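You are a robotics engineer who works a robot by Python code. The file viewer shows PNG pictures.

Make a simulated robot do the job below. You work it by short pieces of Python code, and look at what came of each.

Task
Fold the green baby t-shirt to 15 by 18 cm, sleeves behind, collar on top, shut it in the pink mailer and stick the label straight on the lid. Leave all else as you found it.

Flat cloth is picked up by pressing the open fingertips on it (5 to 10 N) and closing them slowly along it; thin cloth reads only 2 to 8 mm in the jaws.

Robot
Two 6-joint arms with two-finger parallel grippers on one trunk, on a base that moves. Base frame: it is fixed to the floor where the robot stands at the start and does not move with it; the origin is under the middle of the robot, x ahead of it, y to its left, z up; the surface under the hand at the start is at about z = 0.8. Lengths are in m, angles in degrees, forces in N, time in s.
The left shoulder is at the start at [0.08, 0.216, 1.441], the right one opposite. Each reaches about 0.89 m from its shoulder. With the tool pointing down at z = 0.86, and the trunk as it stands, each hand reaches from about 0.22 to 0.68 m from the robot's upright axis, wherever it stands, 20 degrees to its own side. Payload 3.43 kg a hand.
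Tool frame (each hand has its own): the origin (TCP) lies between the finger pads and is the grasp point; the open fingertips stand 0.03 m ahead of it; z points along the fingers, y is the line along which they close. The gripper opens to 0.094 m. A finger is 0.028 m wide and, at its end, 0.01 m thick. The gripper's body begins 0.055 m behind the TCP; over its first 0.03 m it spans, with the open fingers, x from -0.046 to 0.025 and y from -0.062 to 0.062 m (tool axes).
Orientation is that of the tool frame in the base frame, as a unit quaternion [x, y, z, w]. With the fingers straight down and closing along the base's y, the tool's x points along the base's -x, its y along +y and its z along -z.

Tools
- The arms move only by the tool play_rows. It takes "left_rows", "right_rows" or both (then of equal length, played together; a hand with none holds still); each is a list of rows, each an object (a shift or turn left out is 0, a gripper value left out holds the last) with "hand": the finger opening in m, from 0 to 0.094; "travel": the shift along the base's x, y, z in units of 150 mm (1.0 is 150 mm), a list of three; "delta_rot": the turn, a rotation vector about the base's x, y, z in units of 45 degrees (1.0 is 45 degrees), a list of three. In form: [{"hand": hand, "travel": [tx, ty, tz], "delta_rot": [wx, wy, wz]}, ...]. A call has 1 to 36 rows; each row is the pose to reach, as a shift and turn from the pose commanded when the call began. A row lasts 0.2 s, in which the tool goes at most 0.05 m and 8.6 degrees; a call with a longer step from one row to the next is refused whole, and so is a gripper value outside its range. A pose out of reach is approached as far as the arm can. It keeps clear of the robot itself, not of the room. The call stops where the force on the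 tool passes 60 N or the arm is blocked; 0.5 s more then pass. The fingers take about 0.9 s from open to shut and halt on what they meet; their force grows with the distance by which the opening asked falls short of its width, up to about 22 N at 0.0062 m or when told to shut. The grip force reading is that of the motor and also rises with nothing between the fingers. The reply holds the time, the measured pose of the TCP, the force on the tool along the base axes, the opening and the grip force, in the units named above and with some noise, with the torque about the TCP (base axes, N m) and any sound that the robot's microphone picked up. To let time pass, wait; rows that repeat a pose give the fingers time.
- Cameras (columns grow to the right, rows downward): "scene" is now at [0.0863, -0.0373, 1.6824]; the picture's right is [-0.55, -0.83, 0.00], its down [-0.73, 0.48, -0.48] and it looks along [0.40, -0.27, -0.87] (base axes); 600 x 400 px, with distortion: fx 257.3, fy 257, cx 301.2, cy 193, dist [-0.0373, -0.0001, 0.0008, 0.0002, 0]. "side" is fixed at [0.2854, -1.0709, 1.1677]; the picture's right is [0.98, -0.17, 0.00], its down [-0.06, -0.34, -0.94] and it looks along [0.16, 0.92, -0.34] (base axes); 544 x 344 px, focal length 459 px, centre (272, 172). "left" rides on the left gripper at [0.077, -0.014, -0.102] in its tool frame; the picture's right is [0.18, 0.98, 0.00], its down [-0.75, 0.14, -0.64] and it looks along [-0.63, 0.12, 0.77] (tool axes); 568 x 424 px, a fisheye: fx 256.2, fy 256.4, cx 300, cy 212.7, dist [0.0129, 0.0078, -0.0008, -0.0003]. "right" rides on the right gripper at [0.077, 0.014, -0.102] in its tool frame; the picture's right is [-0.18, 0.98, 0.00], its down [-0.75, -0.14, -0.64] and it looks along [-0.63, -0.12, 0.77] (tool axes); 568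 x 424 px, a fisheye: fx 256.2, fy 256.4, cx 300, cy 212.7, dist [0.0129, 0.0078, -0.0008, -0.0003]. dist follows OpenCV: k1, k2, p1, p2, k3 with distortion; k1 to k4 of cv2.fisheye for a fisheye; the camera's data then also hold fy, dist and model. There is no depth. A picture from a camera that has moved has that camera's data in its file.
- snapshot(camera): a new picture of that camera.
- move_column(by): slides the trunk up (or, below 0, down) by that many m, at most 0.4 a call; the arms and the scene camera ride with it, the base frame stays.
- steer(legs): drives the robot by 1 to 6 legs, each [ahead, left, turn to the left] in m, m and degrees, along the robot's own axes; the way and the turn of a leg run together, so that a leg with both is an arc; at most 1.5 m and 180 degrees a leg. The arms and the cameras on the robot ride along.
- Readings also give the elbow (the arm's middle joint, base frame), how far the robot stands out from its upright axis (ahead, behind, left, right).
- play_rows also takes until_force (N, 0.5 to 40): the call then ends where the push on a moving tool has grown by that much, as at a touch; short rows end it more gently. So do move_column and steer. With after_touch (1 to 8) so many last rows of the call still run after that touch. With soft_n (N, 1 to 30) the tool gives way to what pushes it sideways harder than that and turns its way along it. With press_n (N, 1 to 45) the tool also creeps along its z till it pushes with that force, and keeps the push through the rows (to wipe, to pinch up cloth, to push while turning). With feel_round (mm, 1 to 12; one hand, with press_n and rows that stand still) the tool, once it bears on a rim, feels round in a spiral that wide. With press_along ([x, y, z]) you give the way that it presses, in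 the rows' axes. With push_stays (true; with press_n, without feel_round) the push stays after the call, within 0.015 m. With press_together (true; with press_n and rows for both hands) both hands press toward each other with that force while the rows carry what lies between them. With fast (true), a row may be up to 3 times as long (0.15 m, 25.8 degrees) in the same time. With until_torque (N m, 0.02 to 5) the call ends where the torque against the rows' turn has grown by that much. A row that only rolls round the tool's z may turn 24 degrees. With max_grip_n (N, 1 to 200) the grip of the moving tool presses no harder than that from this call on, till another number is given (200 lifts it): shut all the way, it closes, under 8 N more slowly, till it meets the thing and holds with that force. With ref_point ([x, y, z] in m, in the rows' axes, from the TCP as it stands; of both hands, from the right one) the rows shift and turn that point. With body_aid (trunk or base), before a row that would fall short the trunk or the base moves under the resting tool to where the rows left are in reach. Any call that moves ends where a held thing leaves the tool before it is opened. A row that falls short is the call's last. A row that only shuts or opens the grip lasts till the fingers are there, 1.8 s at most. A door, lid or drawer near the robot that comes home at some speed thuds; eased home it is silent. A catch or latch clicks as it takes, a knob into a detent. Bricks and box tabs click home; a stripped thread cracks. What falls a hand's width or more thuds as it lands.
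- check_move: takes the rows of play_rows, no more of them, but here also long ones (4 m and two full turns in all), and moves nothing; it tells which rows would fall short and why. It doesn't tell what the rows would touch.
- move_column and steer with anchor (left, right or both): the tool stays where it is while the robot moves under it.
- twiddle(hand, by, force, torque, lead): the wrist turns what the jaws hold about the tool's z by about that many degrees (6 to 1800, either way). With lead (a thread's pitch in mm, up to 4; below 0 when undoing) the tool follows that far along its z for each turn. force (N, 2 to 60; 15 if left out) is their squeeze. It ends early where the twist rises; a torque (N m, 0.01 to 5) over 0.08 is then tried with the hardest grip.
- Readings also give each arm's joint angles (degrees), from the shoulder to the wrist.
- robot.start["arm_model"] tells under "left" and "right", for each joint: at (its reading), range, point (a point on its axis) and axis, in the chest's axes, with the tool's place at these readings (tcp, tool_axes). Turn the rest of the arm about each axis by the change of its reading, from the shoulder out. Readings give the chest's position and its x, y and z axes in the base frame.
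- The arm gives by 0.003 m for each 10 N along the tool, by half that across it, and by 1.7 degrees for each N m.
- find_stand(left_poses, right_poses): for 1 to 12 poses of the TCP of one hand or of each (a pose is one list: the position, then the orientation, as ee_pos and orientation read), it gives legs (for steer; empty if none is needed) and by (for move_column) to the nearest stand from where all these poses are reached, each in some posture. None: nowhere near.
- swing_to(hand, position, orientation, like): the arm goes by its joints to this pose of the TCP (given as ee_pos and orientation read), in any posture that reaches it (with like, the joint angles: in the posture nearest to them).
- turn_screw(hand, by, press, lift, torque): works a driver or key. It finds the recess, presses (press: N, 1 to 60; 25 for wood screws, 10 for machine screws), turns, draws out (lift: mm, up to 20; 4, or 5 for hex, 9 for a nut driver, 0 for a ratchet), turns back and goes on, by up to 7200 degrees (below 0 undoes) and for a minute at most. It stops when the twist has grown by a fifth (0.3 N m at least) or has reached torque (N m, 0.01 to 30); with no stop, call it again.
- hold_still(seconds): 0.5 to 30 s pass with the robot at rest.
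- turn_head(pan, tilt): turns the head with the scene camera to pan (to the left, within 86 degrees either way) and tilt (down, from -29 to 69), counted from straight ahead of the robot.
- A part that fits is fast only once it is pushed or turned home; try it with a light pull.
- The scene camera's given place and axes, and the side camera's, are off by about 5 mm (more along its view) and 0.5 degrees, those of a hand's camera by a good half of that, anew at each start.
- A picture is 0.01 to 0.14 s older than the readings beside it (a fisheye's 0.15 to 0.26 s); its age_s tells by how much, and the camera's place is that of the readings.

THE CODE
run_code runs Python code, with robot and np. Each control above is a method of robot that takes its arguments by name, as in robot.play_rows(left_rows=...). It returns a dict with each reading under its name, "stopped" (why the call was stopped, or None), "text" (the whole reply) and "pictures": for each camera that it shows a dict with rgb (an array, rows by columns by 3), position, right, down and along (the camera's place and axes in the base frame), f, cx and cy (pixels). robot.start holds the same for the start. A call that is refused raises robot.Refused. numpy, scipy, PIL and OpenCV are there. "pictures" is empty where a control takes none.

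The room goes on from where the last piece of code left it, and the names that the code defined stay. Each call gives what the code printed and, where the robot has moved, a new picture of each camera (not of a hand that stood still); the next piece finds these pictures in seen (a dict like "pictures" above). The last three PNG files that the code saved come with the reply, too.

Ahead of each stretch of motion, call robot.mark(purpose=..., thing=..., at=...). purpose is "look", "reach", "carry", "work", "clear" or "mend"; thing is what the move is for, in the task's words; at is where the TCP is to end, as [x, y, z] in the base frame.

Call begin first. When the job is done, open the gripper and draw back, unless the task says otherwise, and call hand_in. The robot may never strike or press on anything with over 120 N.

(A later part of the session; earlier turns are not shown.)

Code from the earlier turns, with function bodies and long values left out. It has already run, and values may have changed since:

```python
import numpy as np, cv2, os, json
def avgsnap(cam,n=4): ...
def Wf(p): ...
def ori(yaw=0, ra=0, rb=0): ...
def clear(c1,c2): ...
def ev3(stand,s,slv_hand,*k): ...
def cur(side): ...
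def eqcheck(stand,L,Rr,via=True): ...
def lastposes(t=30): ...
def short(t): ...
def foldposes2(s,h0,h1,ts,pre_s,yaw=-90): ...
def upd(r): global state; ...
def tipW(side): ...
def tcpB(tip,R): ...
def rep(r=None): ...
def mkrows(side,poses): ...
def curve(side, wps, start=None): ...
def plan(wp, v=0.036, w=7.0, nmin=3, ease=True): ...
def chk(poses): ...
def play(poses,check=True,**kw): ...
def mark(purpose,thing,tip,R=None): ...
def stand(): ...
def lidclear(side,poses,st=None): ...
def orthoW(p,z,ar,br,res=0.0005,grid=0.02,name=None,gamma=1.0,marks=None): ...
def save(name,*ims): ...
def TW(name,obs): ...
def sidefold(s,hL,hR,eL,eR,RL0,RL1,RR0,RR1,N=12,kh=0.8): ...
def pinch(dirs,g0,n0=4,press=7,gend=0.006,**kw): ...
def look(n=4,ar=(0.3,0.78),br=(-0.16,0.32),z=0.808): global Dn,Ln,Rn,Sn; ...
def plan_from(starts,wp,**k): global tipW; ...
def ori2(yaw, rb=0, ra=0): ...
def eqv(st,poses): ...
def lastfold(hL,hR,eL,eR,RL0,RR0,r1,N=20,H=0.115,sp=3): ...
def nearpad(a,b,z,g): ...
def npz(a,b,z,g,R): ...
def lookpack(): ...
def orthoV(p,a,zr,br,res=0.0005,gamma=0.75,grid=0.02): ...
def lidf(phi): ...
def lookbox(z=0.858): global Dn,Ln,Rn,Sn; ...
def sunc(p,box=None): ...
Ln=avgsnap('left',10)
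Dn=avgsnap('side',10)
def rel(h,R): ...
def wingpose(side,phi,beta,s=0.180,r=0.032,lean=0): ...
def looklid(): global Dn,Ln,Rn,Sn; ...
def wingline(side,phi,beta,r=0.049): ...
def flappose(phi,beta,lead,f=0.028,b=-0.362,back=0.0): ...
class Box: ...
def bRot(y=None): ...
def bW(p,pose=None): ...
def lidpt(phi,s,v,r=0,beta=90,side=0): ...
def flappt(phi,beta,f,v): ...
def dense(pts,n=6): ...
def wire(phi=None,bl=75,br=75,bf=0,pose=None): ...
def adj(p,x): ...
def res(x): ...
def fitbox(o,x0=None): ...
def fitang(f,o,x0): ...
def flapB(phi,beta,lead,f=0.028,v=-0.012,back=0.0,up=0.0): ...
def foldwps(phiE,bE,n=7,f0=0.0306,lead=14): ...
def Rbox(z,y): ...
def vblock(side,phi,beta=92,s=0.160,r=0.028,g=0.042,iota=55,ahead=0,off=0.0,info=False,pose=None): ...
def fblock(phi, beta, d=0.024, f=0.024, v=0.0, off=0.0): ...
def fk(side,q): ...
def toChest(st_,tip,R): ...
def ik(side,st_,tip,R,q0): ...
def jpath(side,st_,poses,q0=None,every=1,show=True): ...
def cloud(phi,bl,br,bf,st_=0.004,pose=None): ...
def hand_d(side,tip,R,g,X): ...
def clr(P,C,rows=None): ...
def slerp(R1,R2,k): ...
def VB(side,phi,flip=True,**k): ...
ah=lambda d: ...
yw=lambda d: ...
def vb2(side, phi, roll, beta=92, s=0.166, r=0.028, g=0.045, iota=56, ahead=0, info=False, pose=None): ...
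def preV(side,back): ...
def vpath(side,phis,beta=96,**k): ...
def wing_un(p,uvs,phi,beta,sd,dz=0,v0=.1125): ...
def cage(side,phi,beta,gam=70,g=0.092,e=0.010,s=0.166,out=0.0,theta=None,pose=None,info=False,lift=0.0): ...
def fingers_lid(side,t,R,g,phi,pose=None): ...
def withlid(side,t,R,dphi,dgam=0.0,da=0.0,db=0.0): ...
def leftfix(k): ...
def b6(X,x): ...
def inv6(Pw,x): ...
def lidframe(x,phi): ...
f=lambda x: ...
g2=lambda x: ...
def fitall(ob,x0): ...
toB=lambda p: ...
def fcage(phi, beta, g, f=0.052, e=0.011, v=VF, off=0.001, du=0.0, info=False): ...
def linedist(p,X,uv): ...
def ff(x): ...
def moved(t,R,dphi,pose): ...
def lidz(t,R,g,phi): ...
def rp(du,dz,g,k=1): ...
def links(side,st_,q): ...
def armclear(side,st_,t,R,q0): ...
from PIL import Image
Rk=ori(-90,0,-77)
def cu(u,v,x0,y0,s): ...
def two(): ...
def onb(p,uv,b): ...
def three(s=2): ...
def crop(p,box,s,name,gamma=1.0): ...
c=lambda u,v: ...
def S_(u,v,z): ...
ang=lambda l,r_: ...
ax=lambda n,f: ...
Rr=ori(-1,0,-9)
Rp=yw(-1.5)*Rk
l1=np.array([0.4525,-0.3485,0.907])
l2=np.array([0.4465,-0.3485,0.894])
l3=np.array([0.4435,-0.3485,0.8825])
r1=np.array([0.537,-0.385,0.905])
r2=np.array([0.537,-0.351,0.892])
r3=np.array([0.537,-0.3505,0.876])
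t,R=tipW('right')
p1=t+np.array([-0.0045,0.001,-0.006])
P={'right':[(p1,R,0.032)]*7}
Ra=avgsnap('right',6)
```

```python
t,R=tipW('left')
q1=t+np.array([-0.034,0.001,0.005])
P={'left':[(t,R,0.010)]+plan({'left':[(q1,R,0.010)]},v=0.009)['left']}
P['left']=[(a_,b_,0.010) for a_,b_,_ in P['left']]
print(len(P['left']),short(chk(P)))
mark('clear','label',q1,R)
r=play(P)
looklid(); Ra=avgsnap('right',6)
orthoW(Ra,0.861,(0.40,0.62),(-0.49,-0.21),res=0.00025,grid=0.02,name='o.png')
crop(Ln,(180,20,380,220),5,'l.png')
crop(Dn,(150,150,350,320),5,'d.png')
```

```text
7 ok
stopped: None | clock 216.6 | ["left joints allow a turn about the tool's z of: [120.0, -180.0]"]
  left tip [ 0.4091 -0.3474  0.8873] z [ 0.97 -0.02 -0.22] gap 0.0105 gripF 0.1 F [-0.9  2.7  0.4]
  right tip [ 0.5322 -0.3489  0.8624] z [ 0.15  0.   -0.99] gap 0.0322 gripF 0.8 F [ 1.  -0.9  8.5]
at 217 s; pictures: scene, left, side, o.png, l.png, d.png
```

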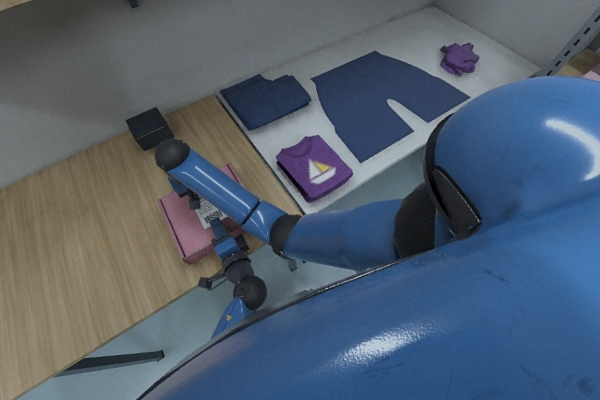

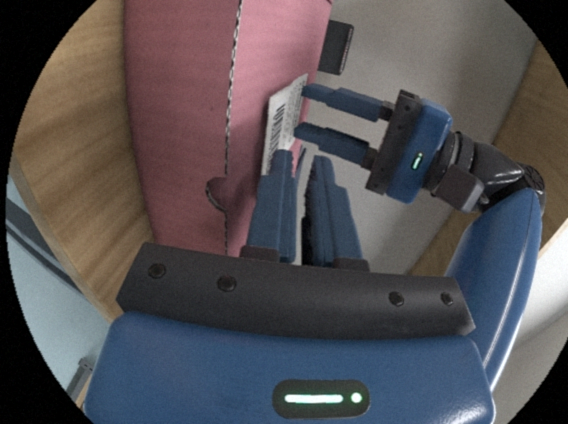

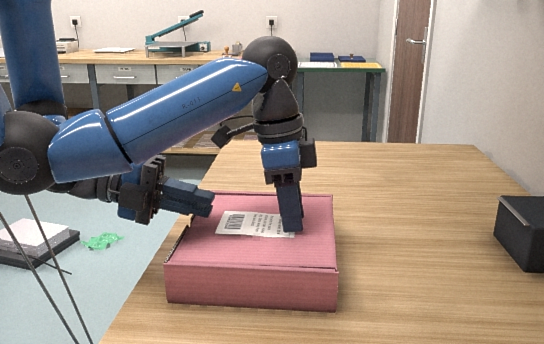

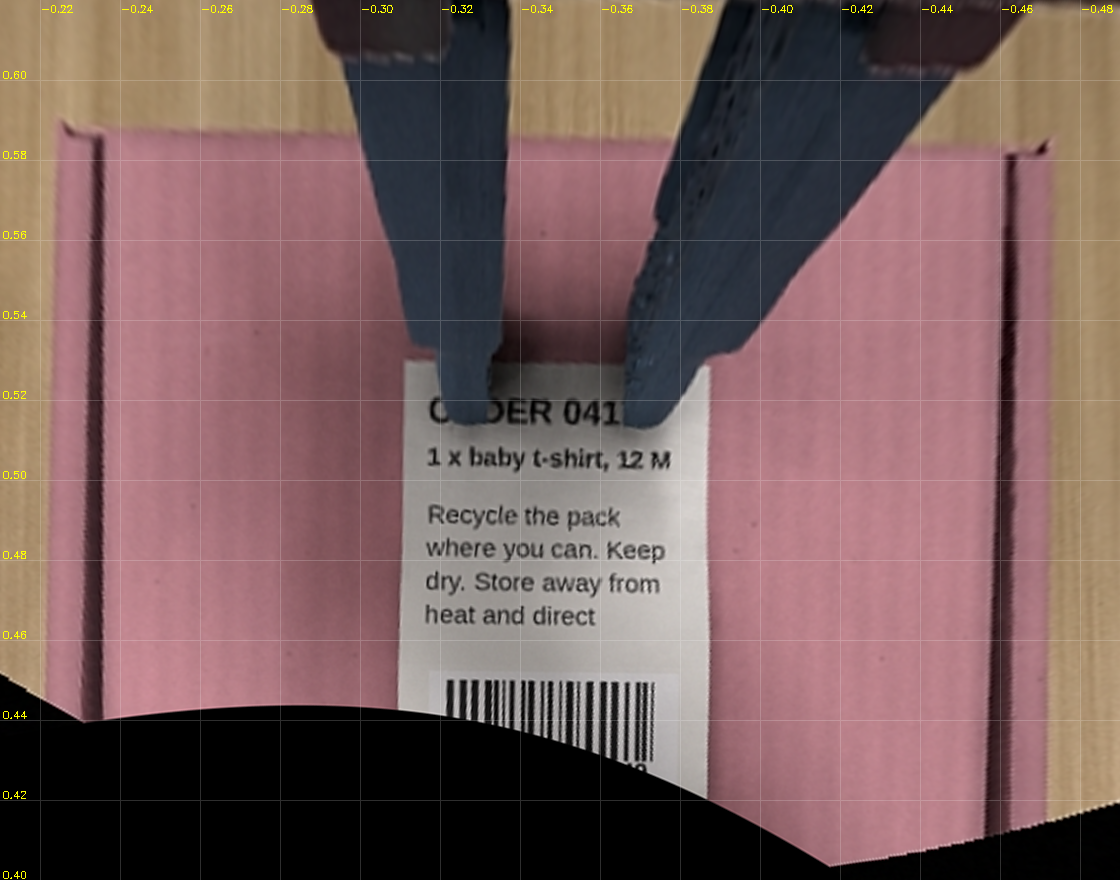

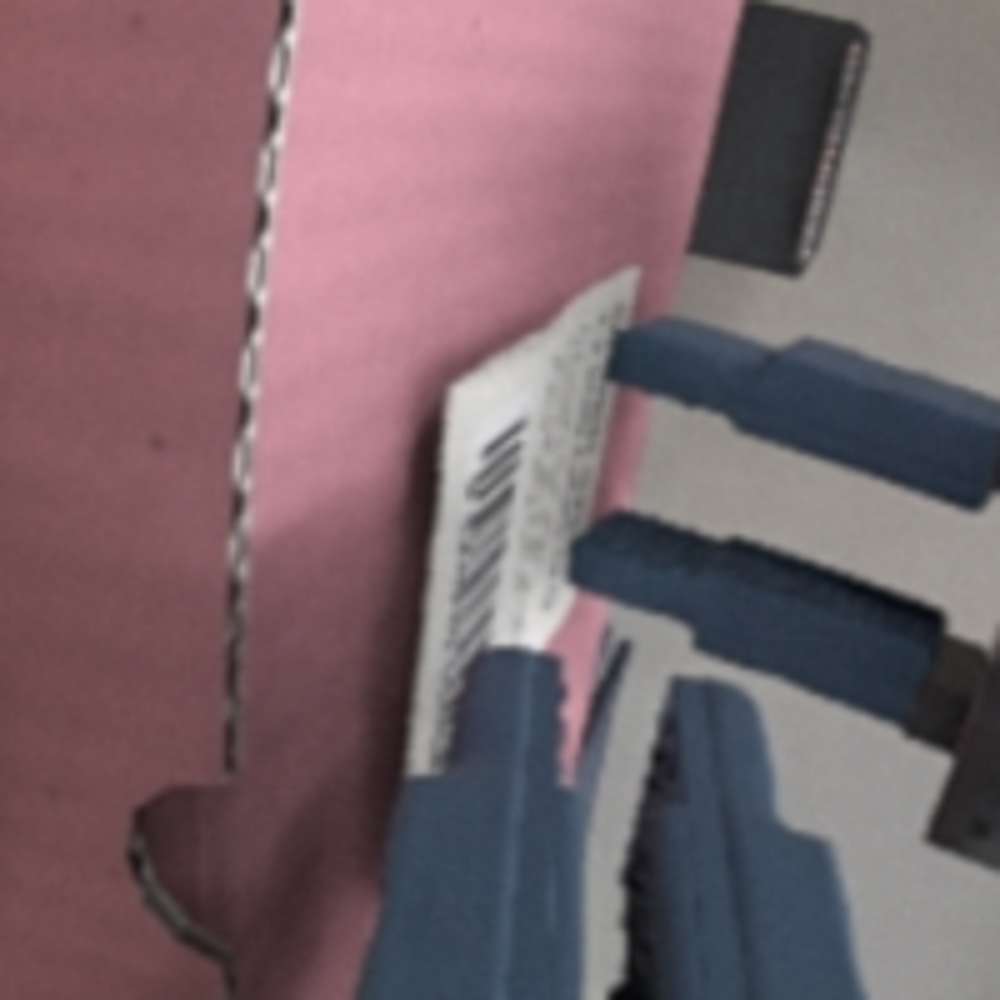

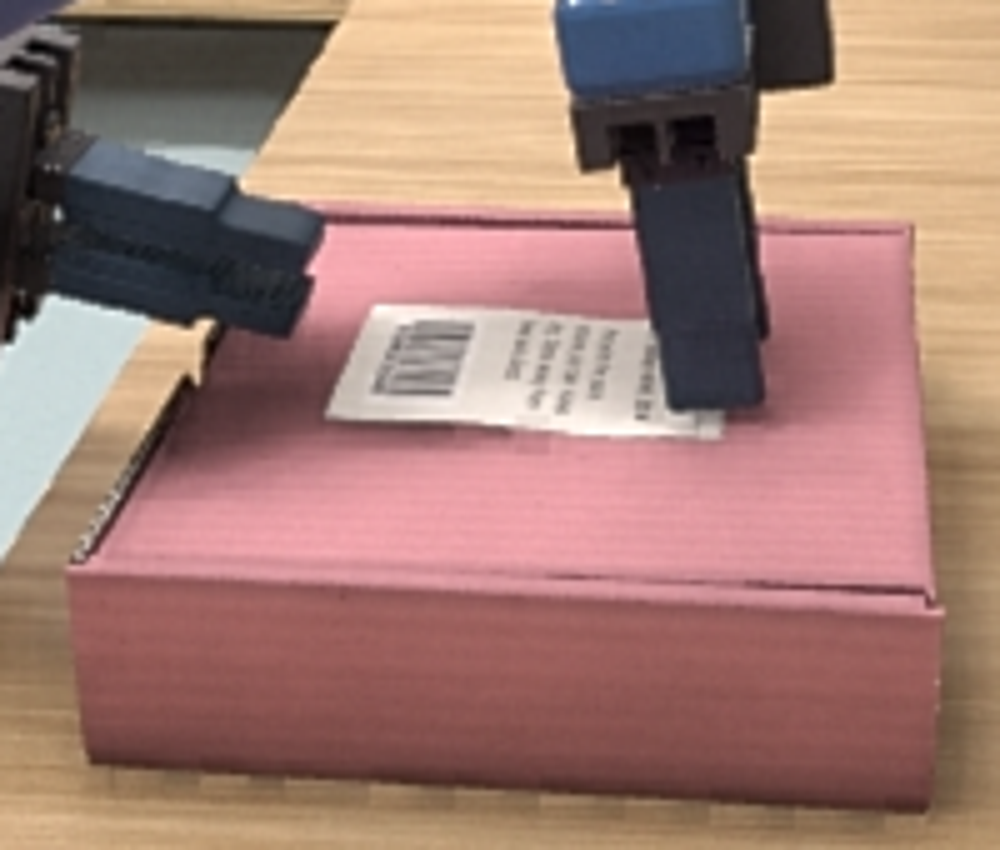

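```python
tl,Rl=tipW('left'); tr,R=tipW('right')
lo1=np.array([0.408,-0.31,0.908]); lo2=np.array([0.415,-0.13,0.955])
PL=plan({'left':[(lo1,Rl,0.02),(lo2,Rl,0.06)]},v=0.03)['left']
hop=[(0,0,0.005),(-0.002,0,0.013),(-0.018,0.0003,0.018),(-0.037,0.0007,0.016),(-0.044,0.0008,0.009)]
PR=[(tr,R,0.032)]*(len(PL)-len(hop))+[(tr+np.array(h),R,0.032) for h in hop]
P={'left':PL,'right':PR}
print(len(PL),short(chk(P)))
print(short(chk({'left':[PL[-1]]*3,'right':[(np.array([0.448,-0.347,z]),Rr,0.032) for z in (0.878,0.856,0.89)]})))
if short(chk(P))=='ok':
    mark('work','label',np.array([0.488,-0.348,0.861]),Rr)
    r=play(P)
    t,R=tipW('right')
    r=play({'right':[(t+np.array([0,0,-0.002]),R,0.032)]*6},press_n=8,press_along=[0,0,-1])
    looklid(); Ra=avgsnap('right',6)
    orthoW(Ra,0.860,(0.38,0.62),(-0.49,-0.21),res=0.00025,grid=0.02,name='o.png')
    crop(Dn,(150,150,350,320),5,'d.png')
```

```text
9 ok
ok
stopped: None | clock 219.4 | ["left joints allow a turn about the tool's z of: [70.0, -270.0]", "right joints allow a turn about the tool's z of: [140.0, -190.0]"]
  left tip [ 0.4148 -0.1313  0.9542] z [ 0.97 -0.02 -0.23] gap 0.0602 gripF 0.0 F [-2.4  1.3  0. ]
  right tip [ 0.4889 -0.3492  0.8683] z [ 0.15  0.   -0.99] gap 0.0318 gripF 0.0 F [ 0.5 -1.1  0.9]
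stopped: None | clock 220.8 | ["right joints allow a turn about the tool's z of: [140.0, -190.0]"]
  left tip [ 0.4143 -0.1314  0.9545] z [ 0.97 -0.03 -0.23] gap 0.0602 gripF 0.1 F [-2.4  1.2  0. ]
  right tip [ 0.4886 -0.3484  0.8615] z [ 0.15  0.   -0.99] gap 0.0322 gripF 0.8 F [-0.4 -2.1  8.1]
at 221 s; pictures: scene, right, left, side, o.png, d.png
```

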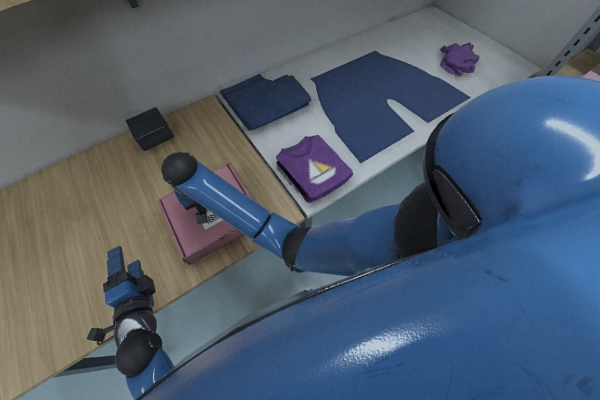

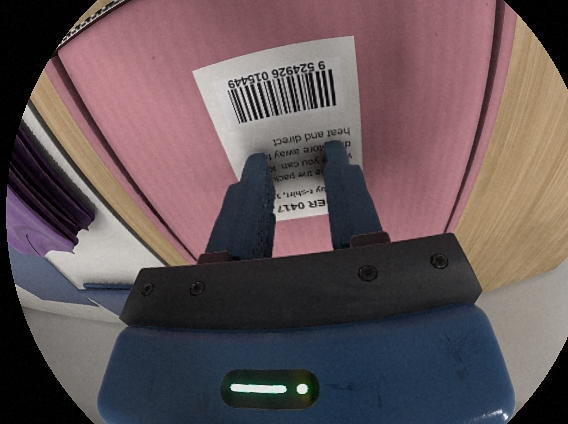

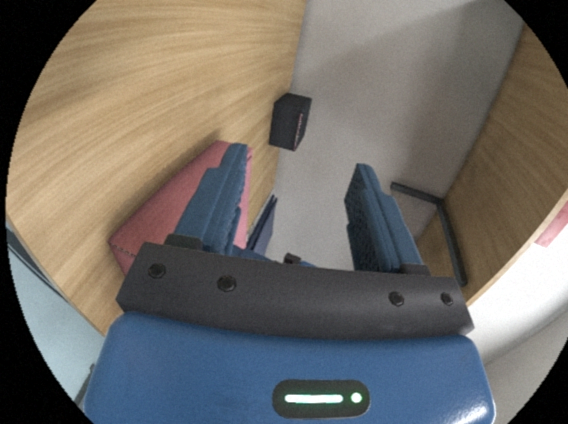

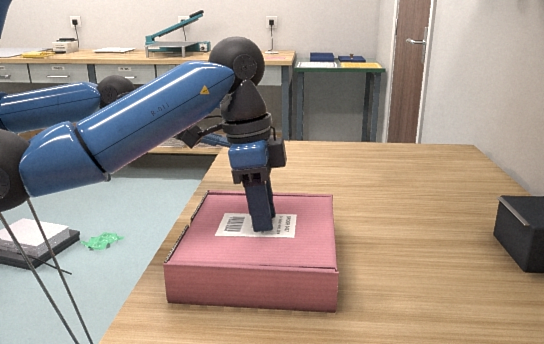

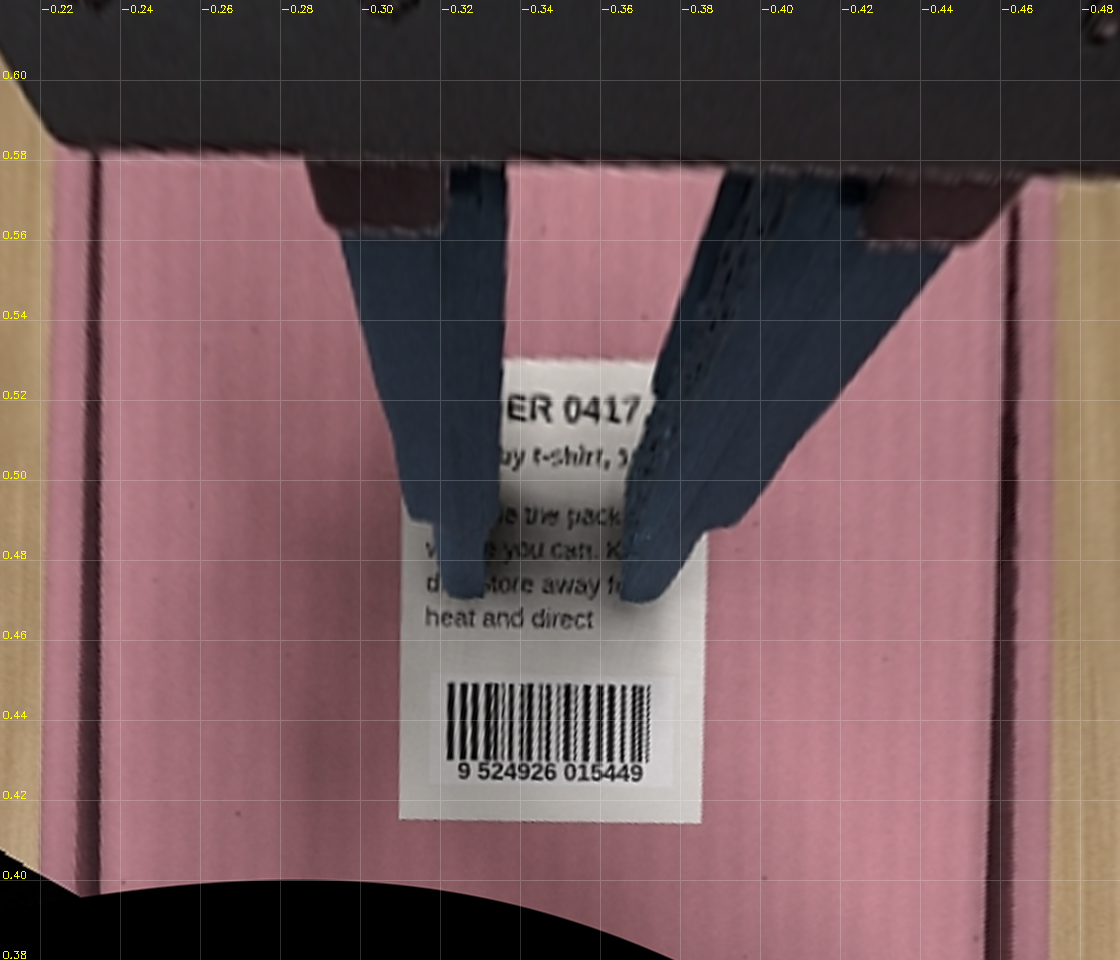

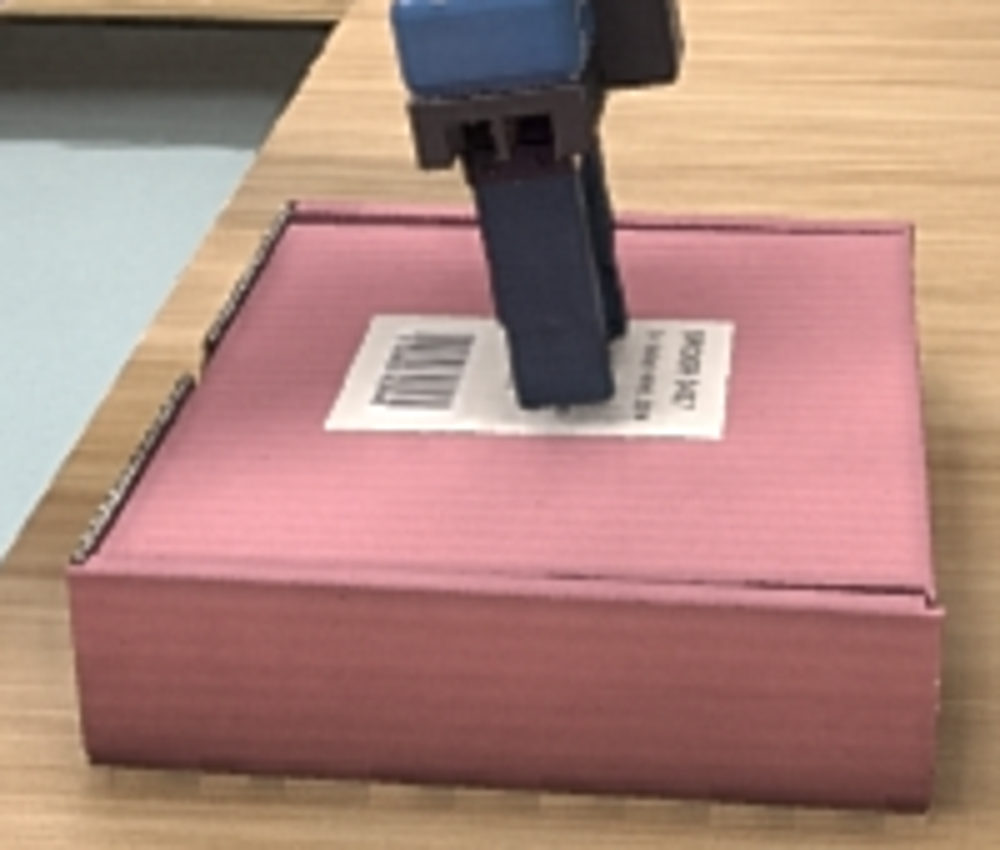

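```python
tr,R=tipW('right')
hop=[(0,0,0.005),(-0.002,0,0.012),(-0.017,0.0003,0.016),(-0.034,0.0006,0.014),(-0.040,0.0007,0.008)]
P={'right':[(tr+np.array(h),R,0.032) for h in hop]}
print(short(chk(P)))
if short(chk(P))=='ok':
    mark('work','label',np.array([0.449,-0.348,0.860]),Rr)
    r=play(P)
    t,R=tipW('right')
    r=play({'right':[(t+np.array([0,0,-0.002]),R,0.032)]*6},press_n=8,press_along=[0,0,-1])
    looklid(); Ra=avgsnap('right',6)
    orthoW(Ra,0.859,(0.35,0.57),(-0.49,-0.21),res=0.00025,grid=0.02,name='o.png')
    crop(Dn,(150,150,350,320),5,'d.png')
```

```text
ok
stopped: None | clock 222.2 | ["right joints allow a turn about the tool's z of: [140.0, -200.0]"]
  left tip [ 0.4149 -0.1313  0.9542] z [ 0.97 -0.02 -0.23] gap 0.0602 gripF 0.2 F [-2.8  1.3  0.6]
  right tip [ 0.4488 -0.3477  0.8662] z [ 0.15  0.   -0.99] gap 0.0318 gripF 0.0 F [ 0.9 -0.2  1.4]
stopped: None | clock 223.5 | ["right joints allow a turn about the tool's z of: [140.0, -200.0]"]
  left tip [ 0.4143 -0.1314  0.9544] z [ 0.97 -0.02 -0.23] gap 0.0602 gripF 0.1 F [-2.9  1.4  0.6]
  right tip [ 0.4488 -0.348   0.8606] z [ 0.15  0.   -0.99] gap 0.0318 gripF 0.2 F [ 1.  -0.7  8.6]
at 224 s; pictures: scene, right, side, o.png, d.png
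```

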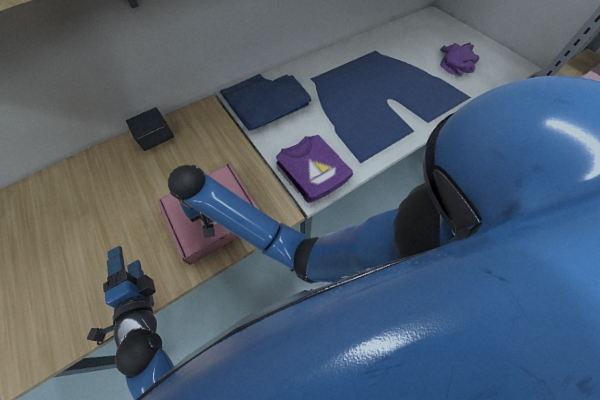

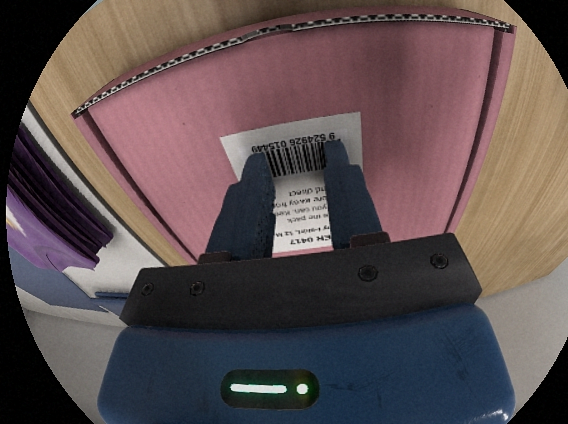

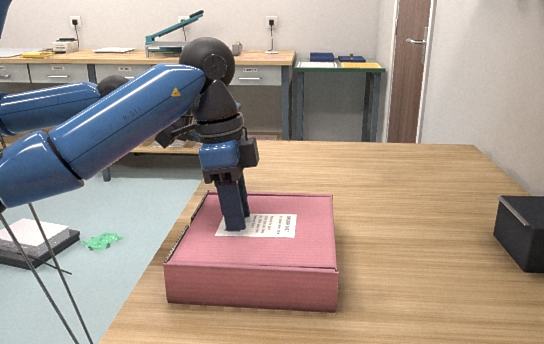

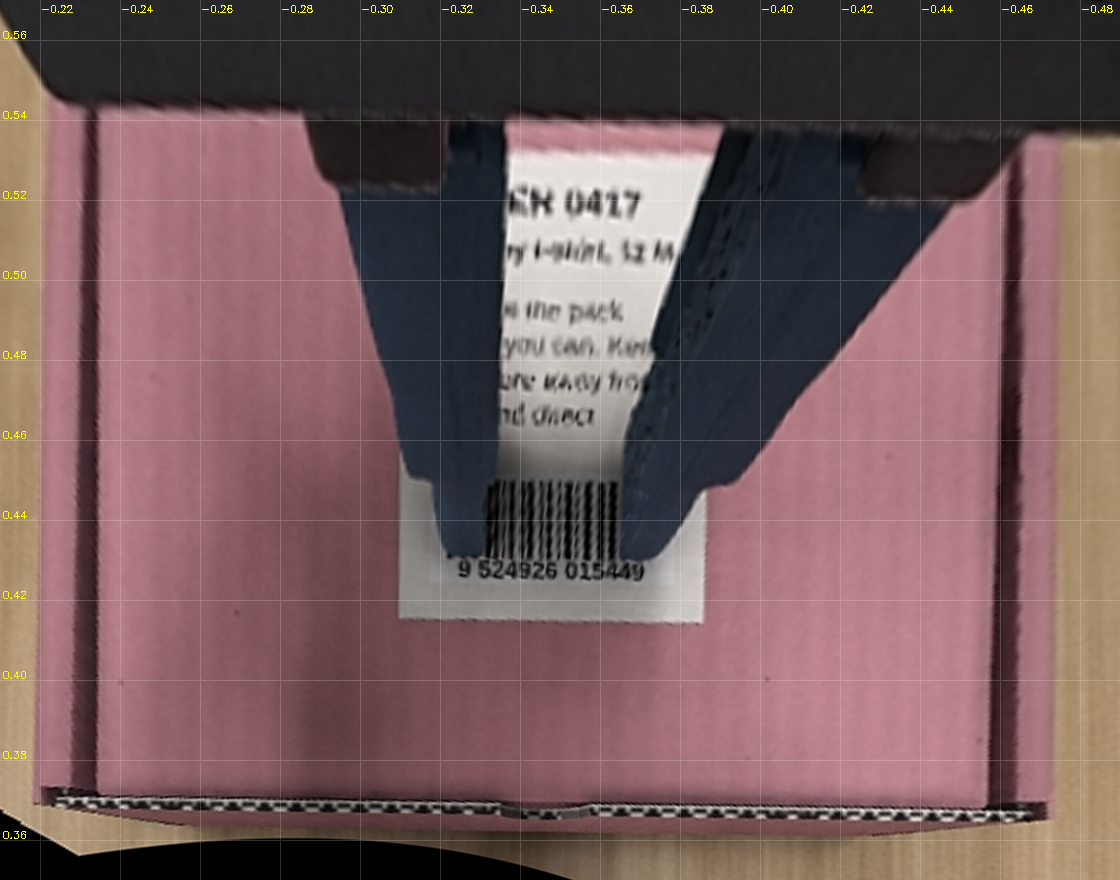

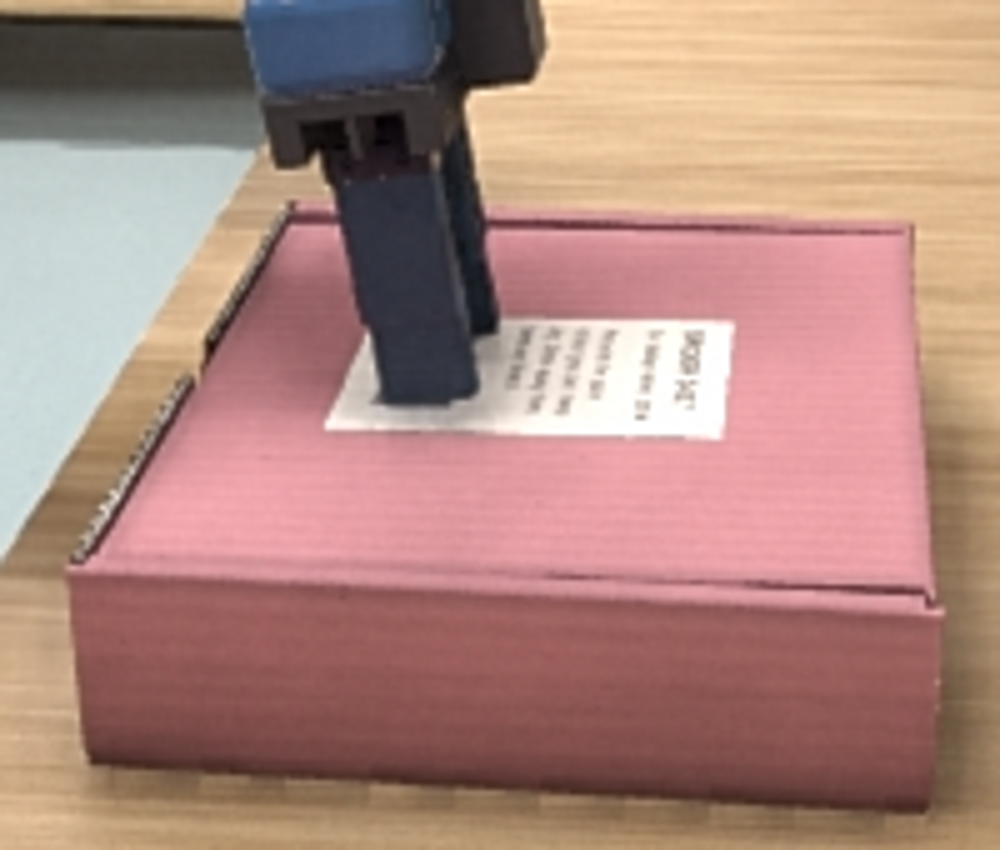

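```python
tr,R=tipW('right')
Re=ori(-1,0,-32)
c1=tr+np.array([0,0,0.022]); c2=np.array([0.452,-0.40,0.935]); c3=np.array([0.445,-0.52,0.975])
P=plan({'right':[(c1,slerp(R,Re,0.08),0.032),(c2,slerp(R,Re,0.6),0.055),(c3,Re,0.07)]},v=0.028)
print(len(P['right']),short(chk(P)))
for x in P['right']: print(x[0].round(3),x[2])
if short(chk(P))=='ok':
    mark('clear','label',c3,Re)
    r=play(P)
    looklid(); Ra=avgsnap('right',6); Sa=avgsnap('scene',10)
    orthoW(Ra,0.8595,(0.34,0.62),(-0.49,-0.21),res=0.0003,grid=0.02,name='o.png')
    orthoW(Sa,0.8595,(0.34,0.62),(-0.49,-0.21),res=0.0003,grid=0.02,name='o2.png')
    crop(Dn,(150,150,350,320),5,'d.png')
```

```text
10 ok
[ 0.449 -0.348  0.873] 0.032
[ 0.449 -0.351  0.895] 0.03648168351293602
[ 0.451 -0.369  0.914] 0.04424970113838486
[ 0.452 -0.392  0.93 ] 0.052017718763833695
[ 0.452 -0.413  0.942] 0.056821216781427465
[ 0.451 -0.434  0.952] 0.0597773436775043
[ 0.45  -0.457  0.962] 0.06273347057358113
[ 0.449 -0.482  0.969] 0.06568959746965797
[ 0.446 -0.507  0.974] 0.06857120533356287
[ 0.445 -0.52   0.975] 0.07
stopped: None | clock 226.0 | ["right joints allow a turn about the tool's z of: [160.0, -180.0]"]
  left tip [ 0.4149 -0.1314  0.9542] z [ 0.97 -0.02 -0.23] gap 0.0602 gripF 0.0 F [-2.8  0.8  0.8]
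  right tip [ 0.4444 -0.5204  0.9714] z [ 0.53  0.   -0.85] gap 0.07 gripF 0.2 F [ 0.4 -1.6 -0.6]
at 226 s; pictures: scene, right, side, o.png, o2.png, d.png
```

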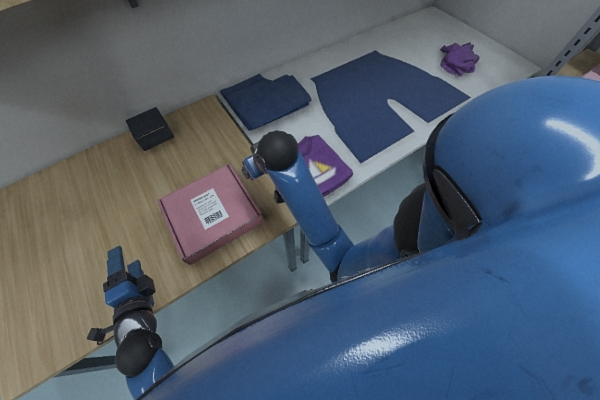

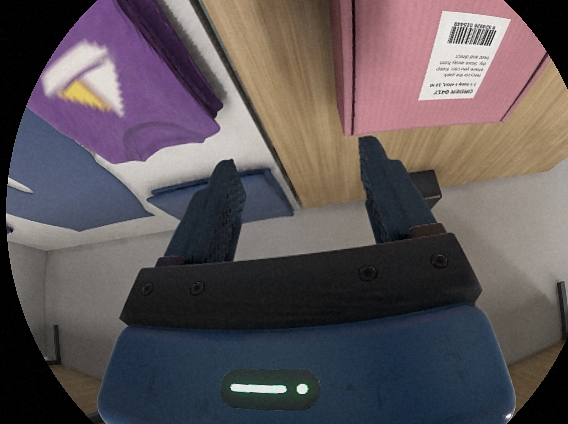

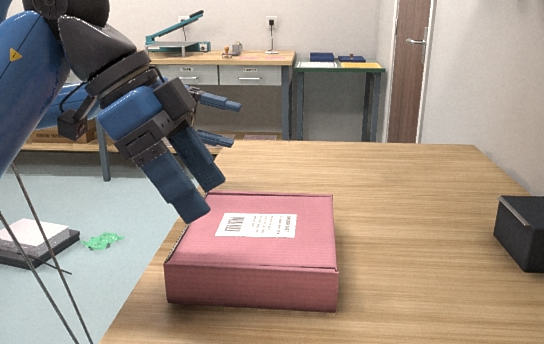

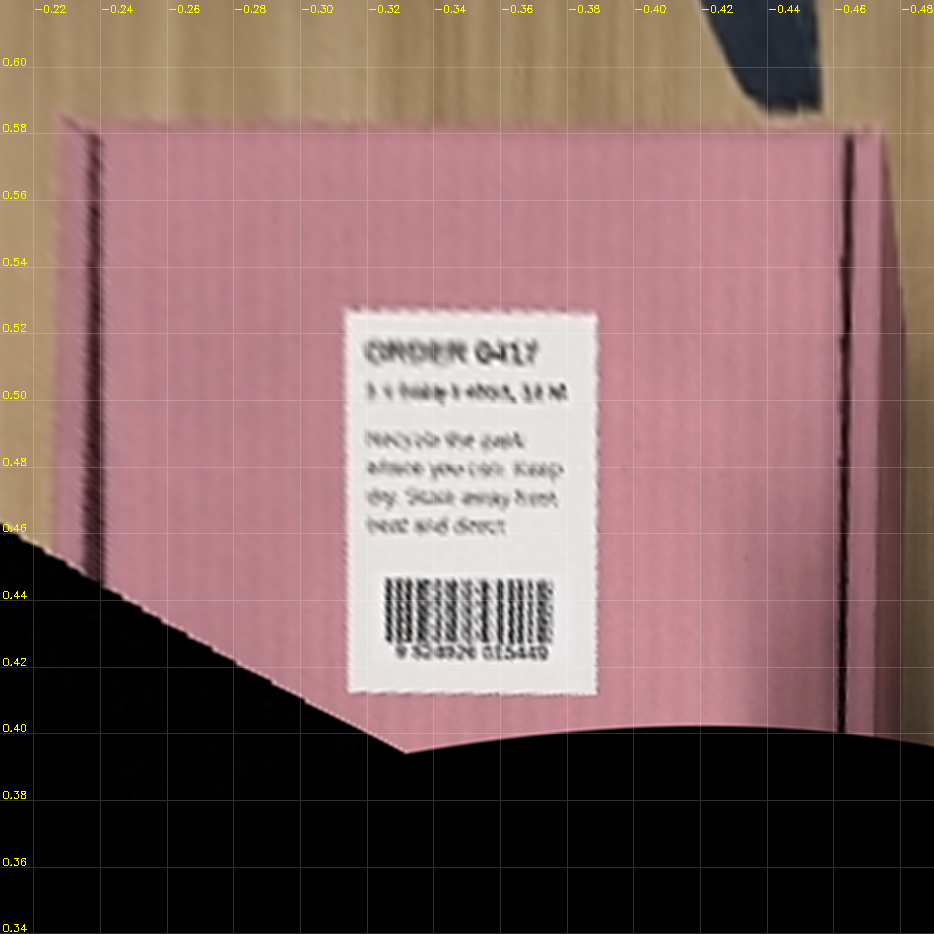

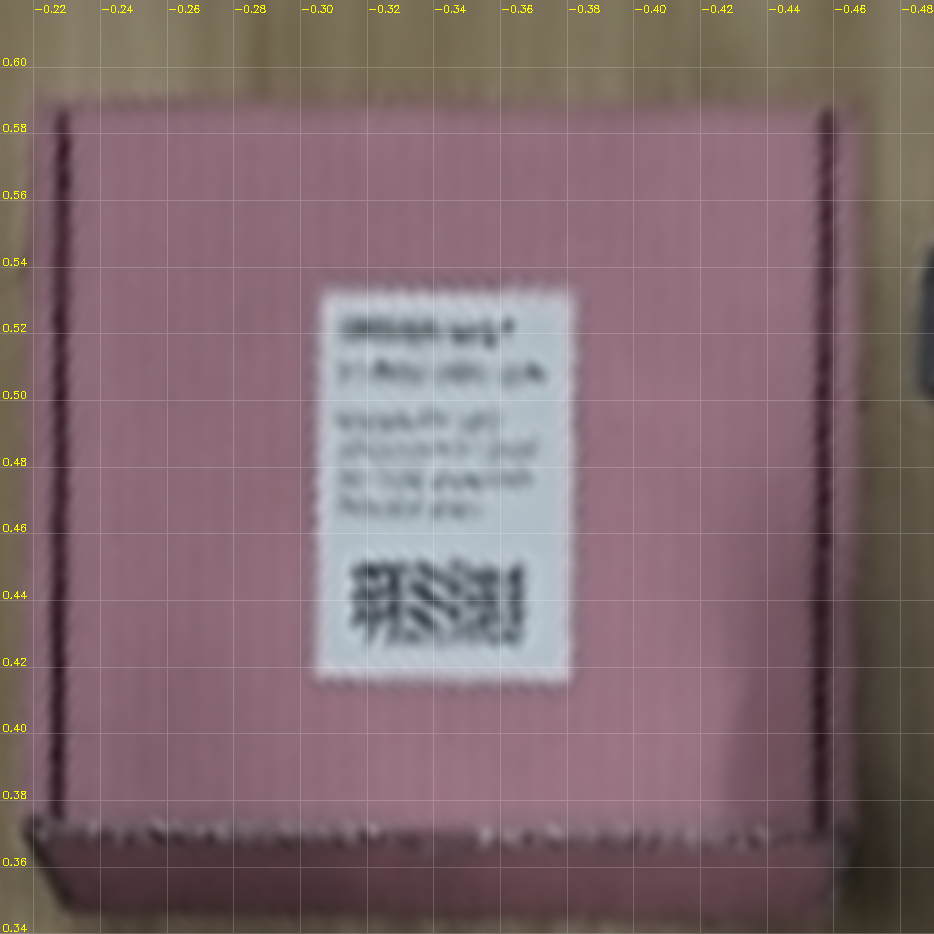

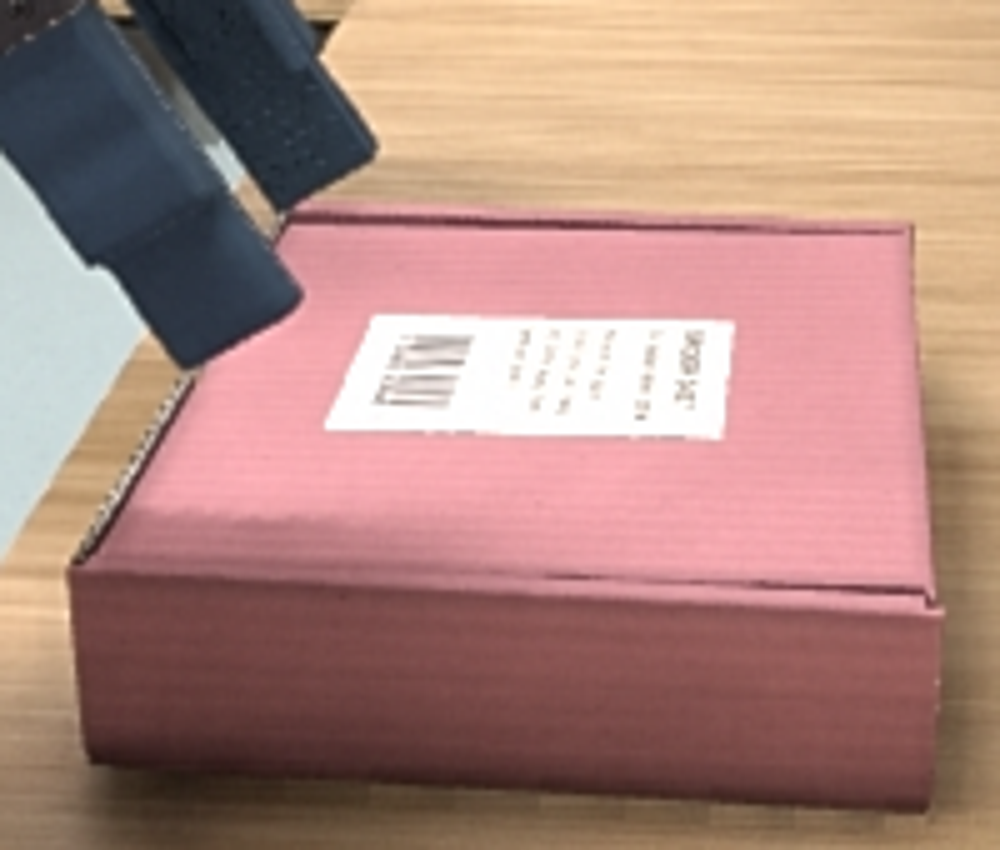

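```python
p0=robot.start['pictures']
a0=Image.fromarray(p0['side']['rgb']); a1=Image.fromarray(np.clip(Dn['rgb'],0,255).astype(np.uint8))
im=Image.new('RGB',(1088,344)); im.paste(a0,(0,0)); im.paste(a1,(544,0)); im.save('d.png')
orthoW(p0['scene'],0.803,(0.25,1.10),(-1.60,0.0),res=0.0014,grid=0.1,name='o.png')
orthoW(Sa,0.803,(0.25,1.10),(-1.60,0.0),res=0.0014,grid=0.1,name='o2.png')
```

```text
at 226 s; pictures: d.png, o.png, o2.png
```

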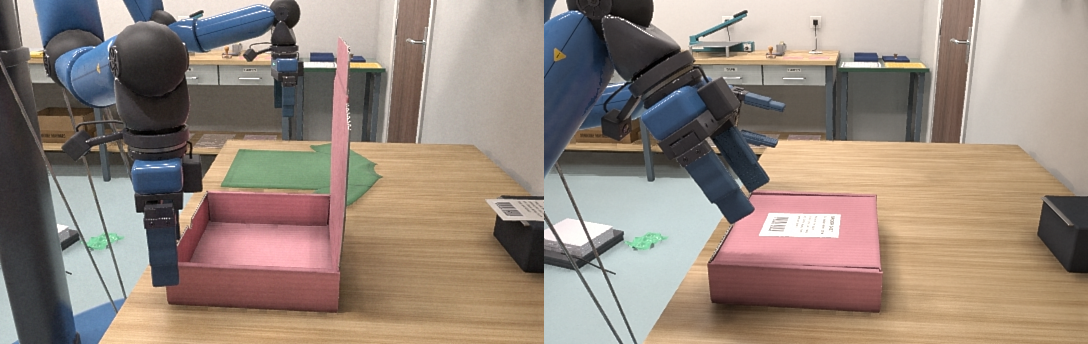

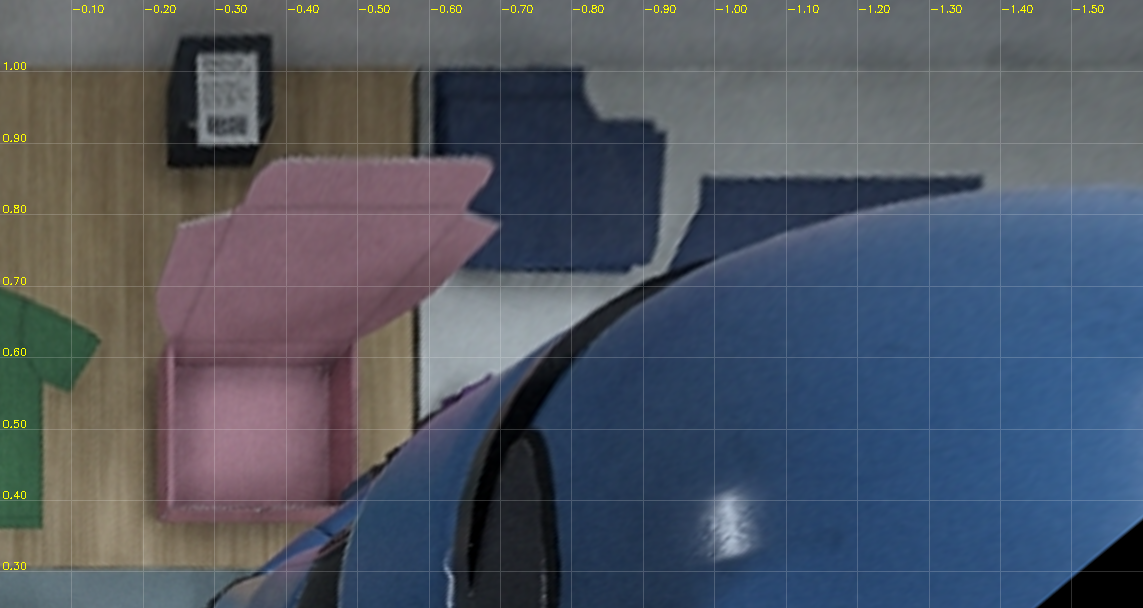

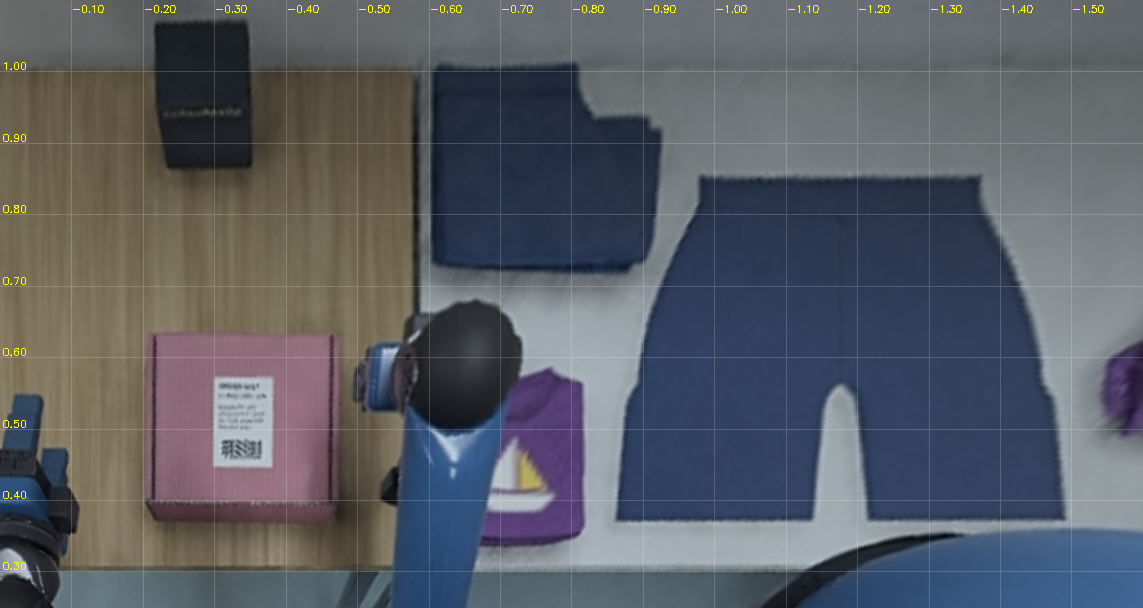

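Request:
hand_in()

```text
Handed in.
```

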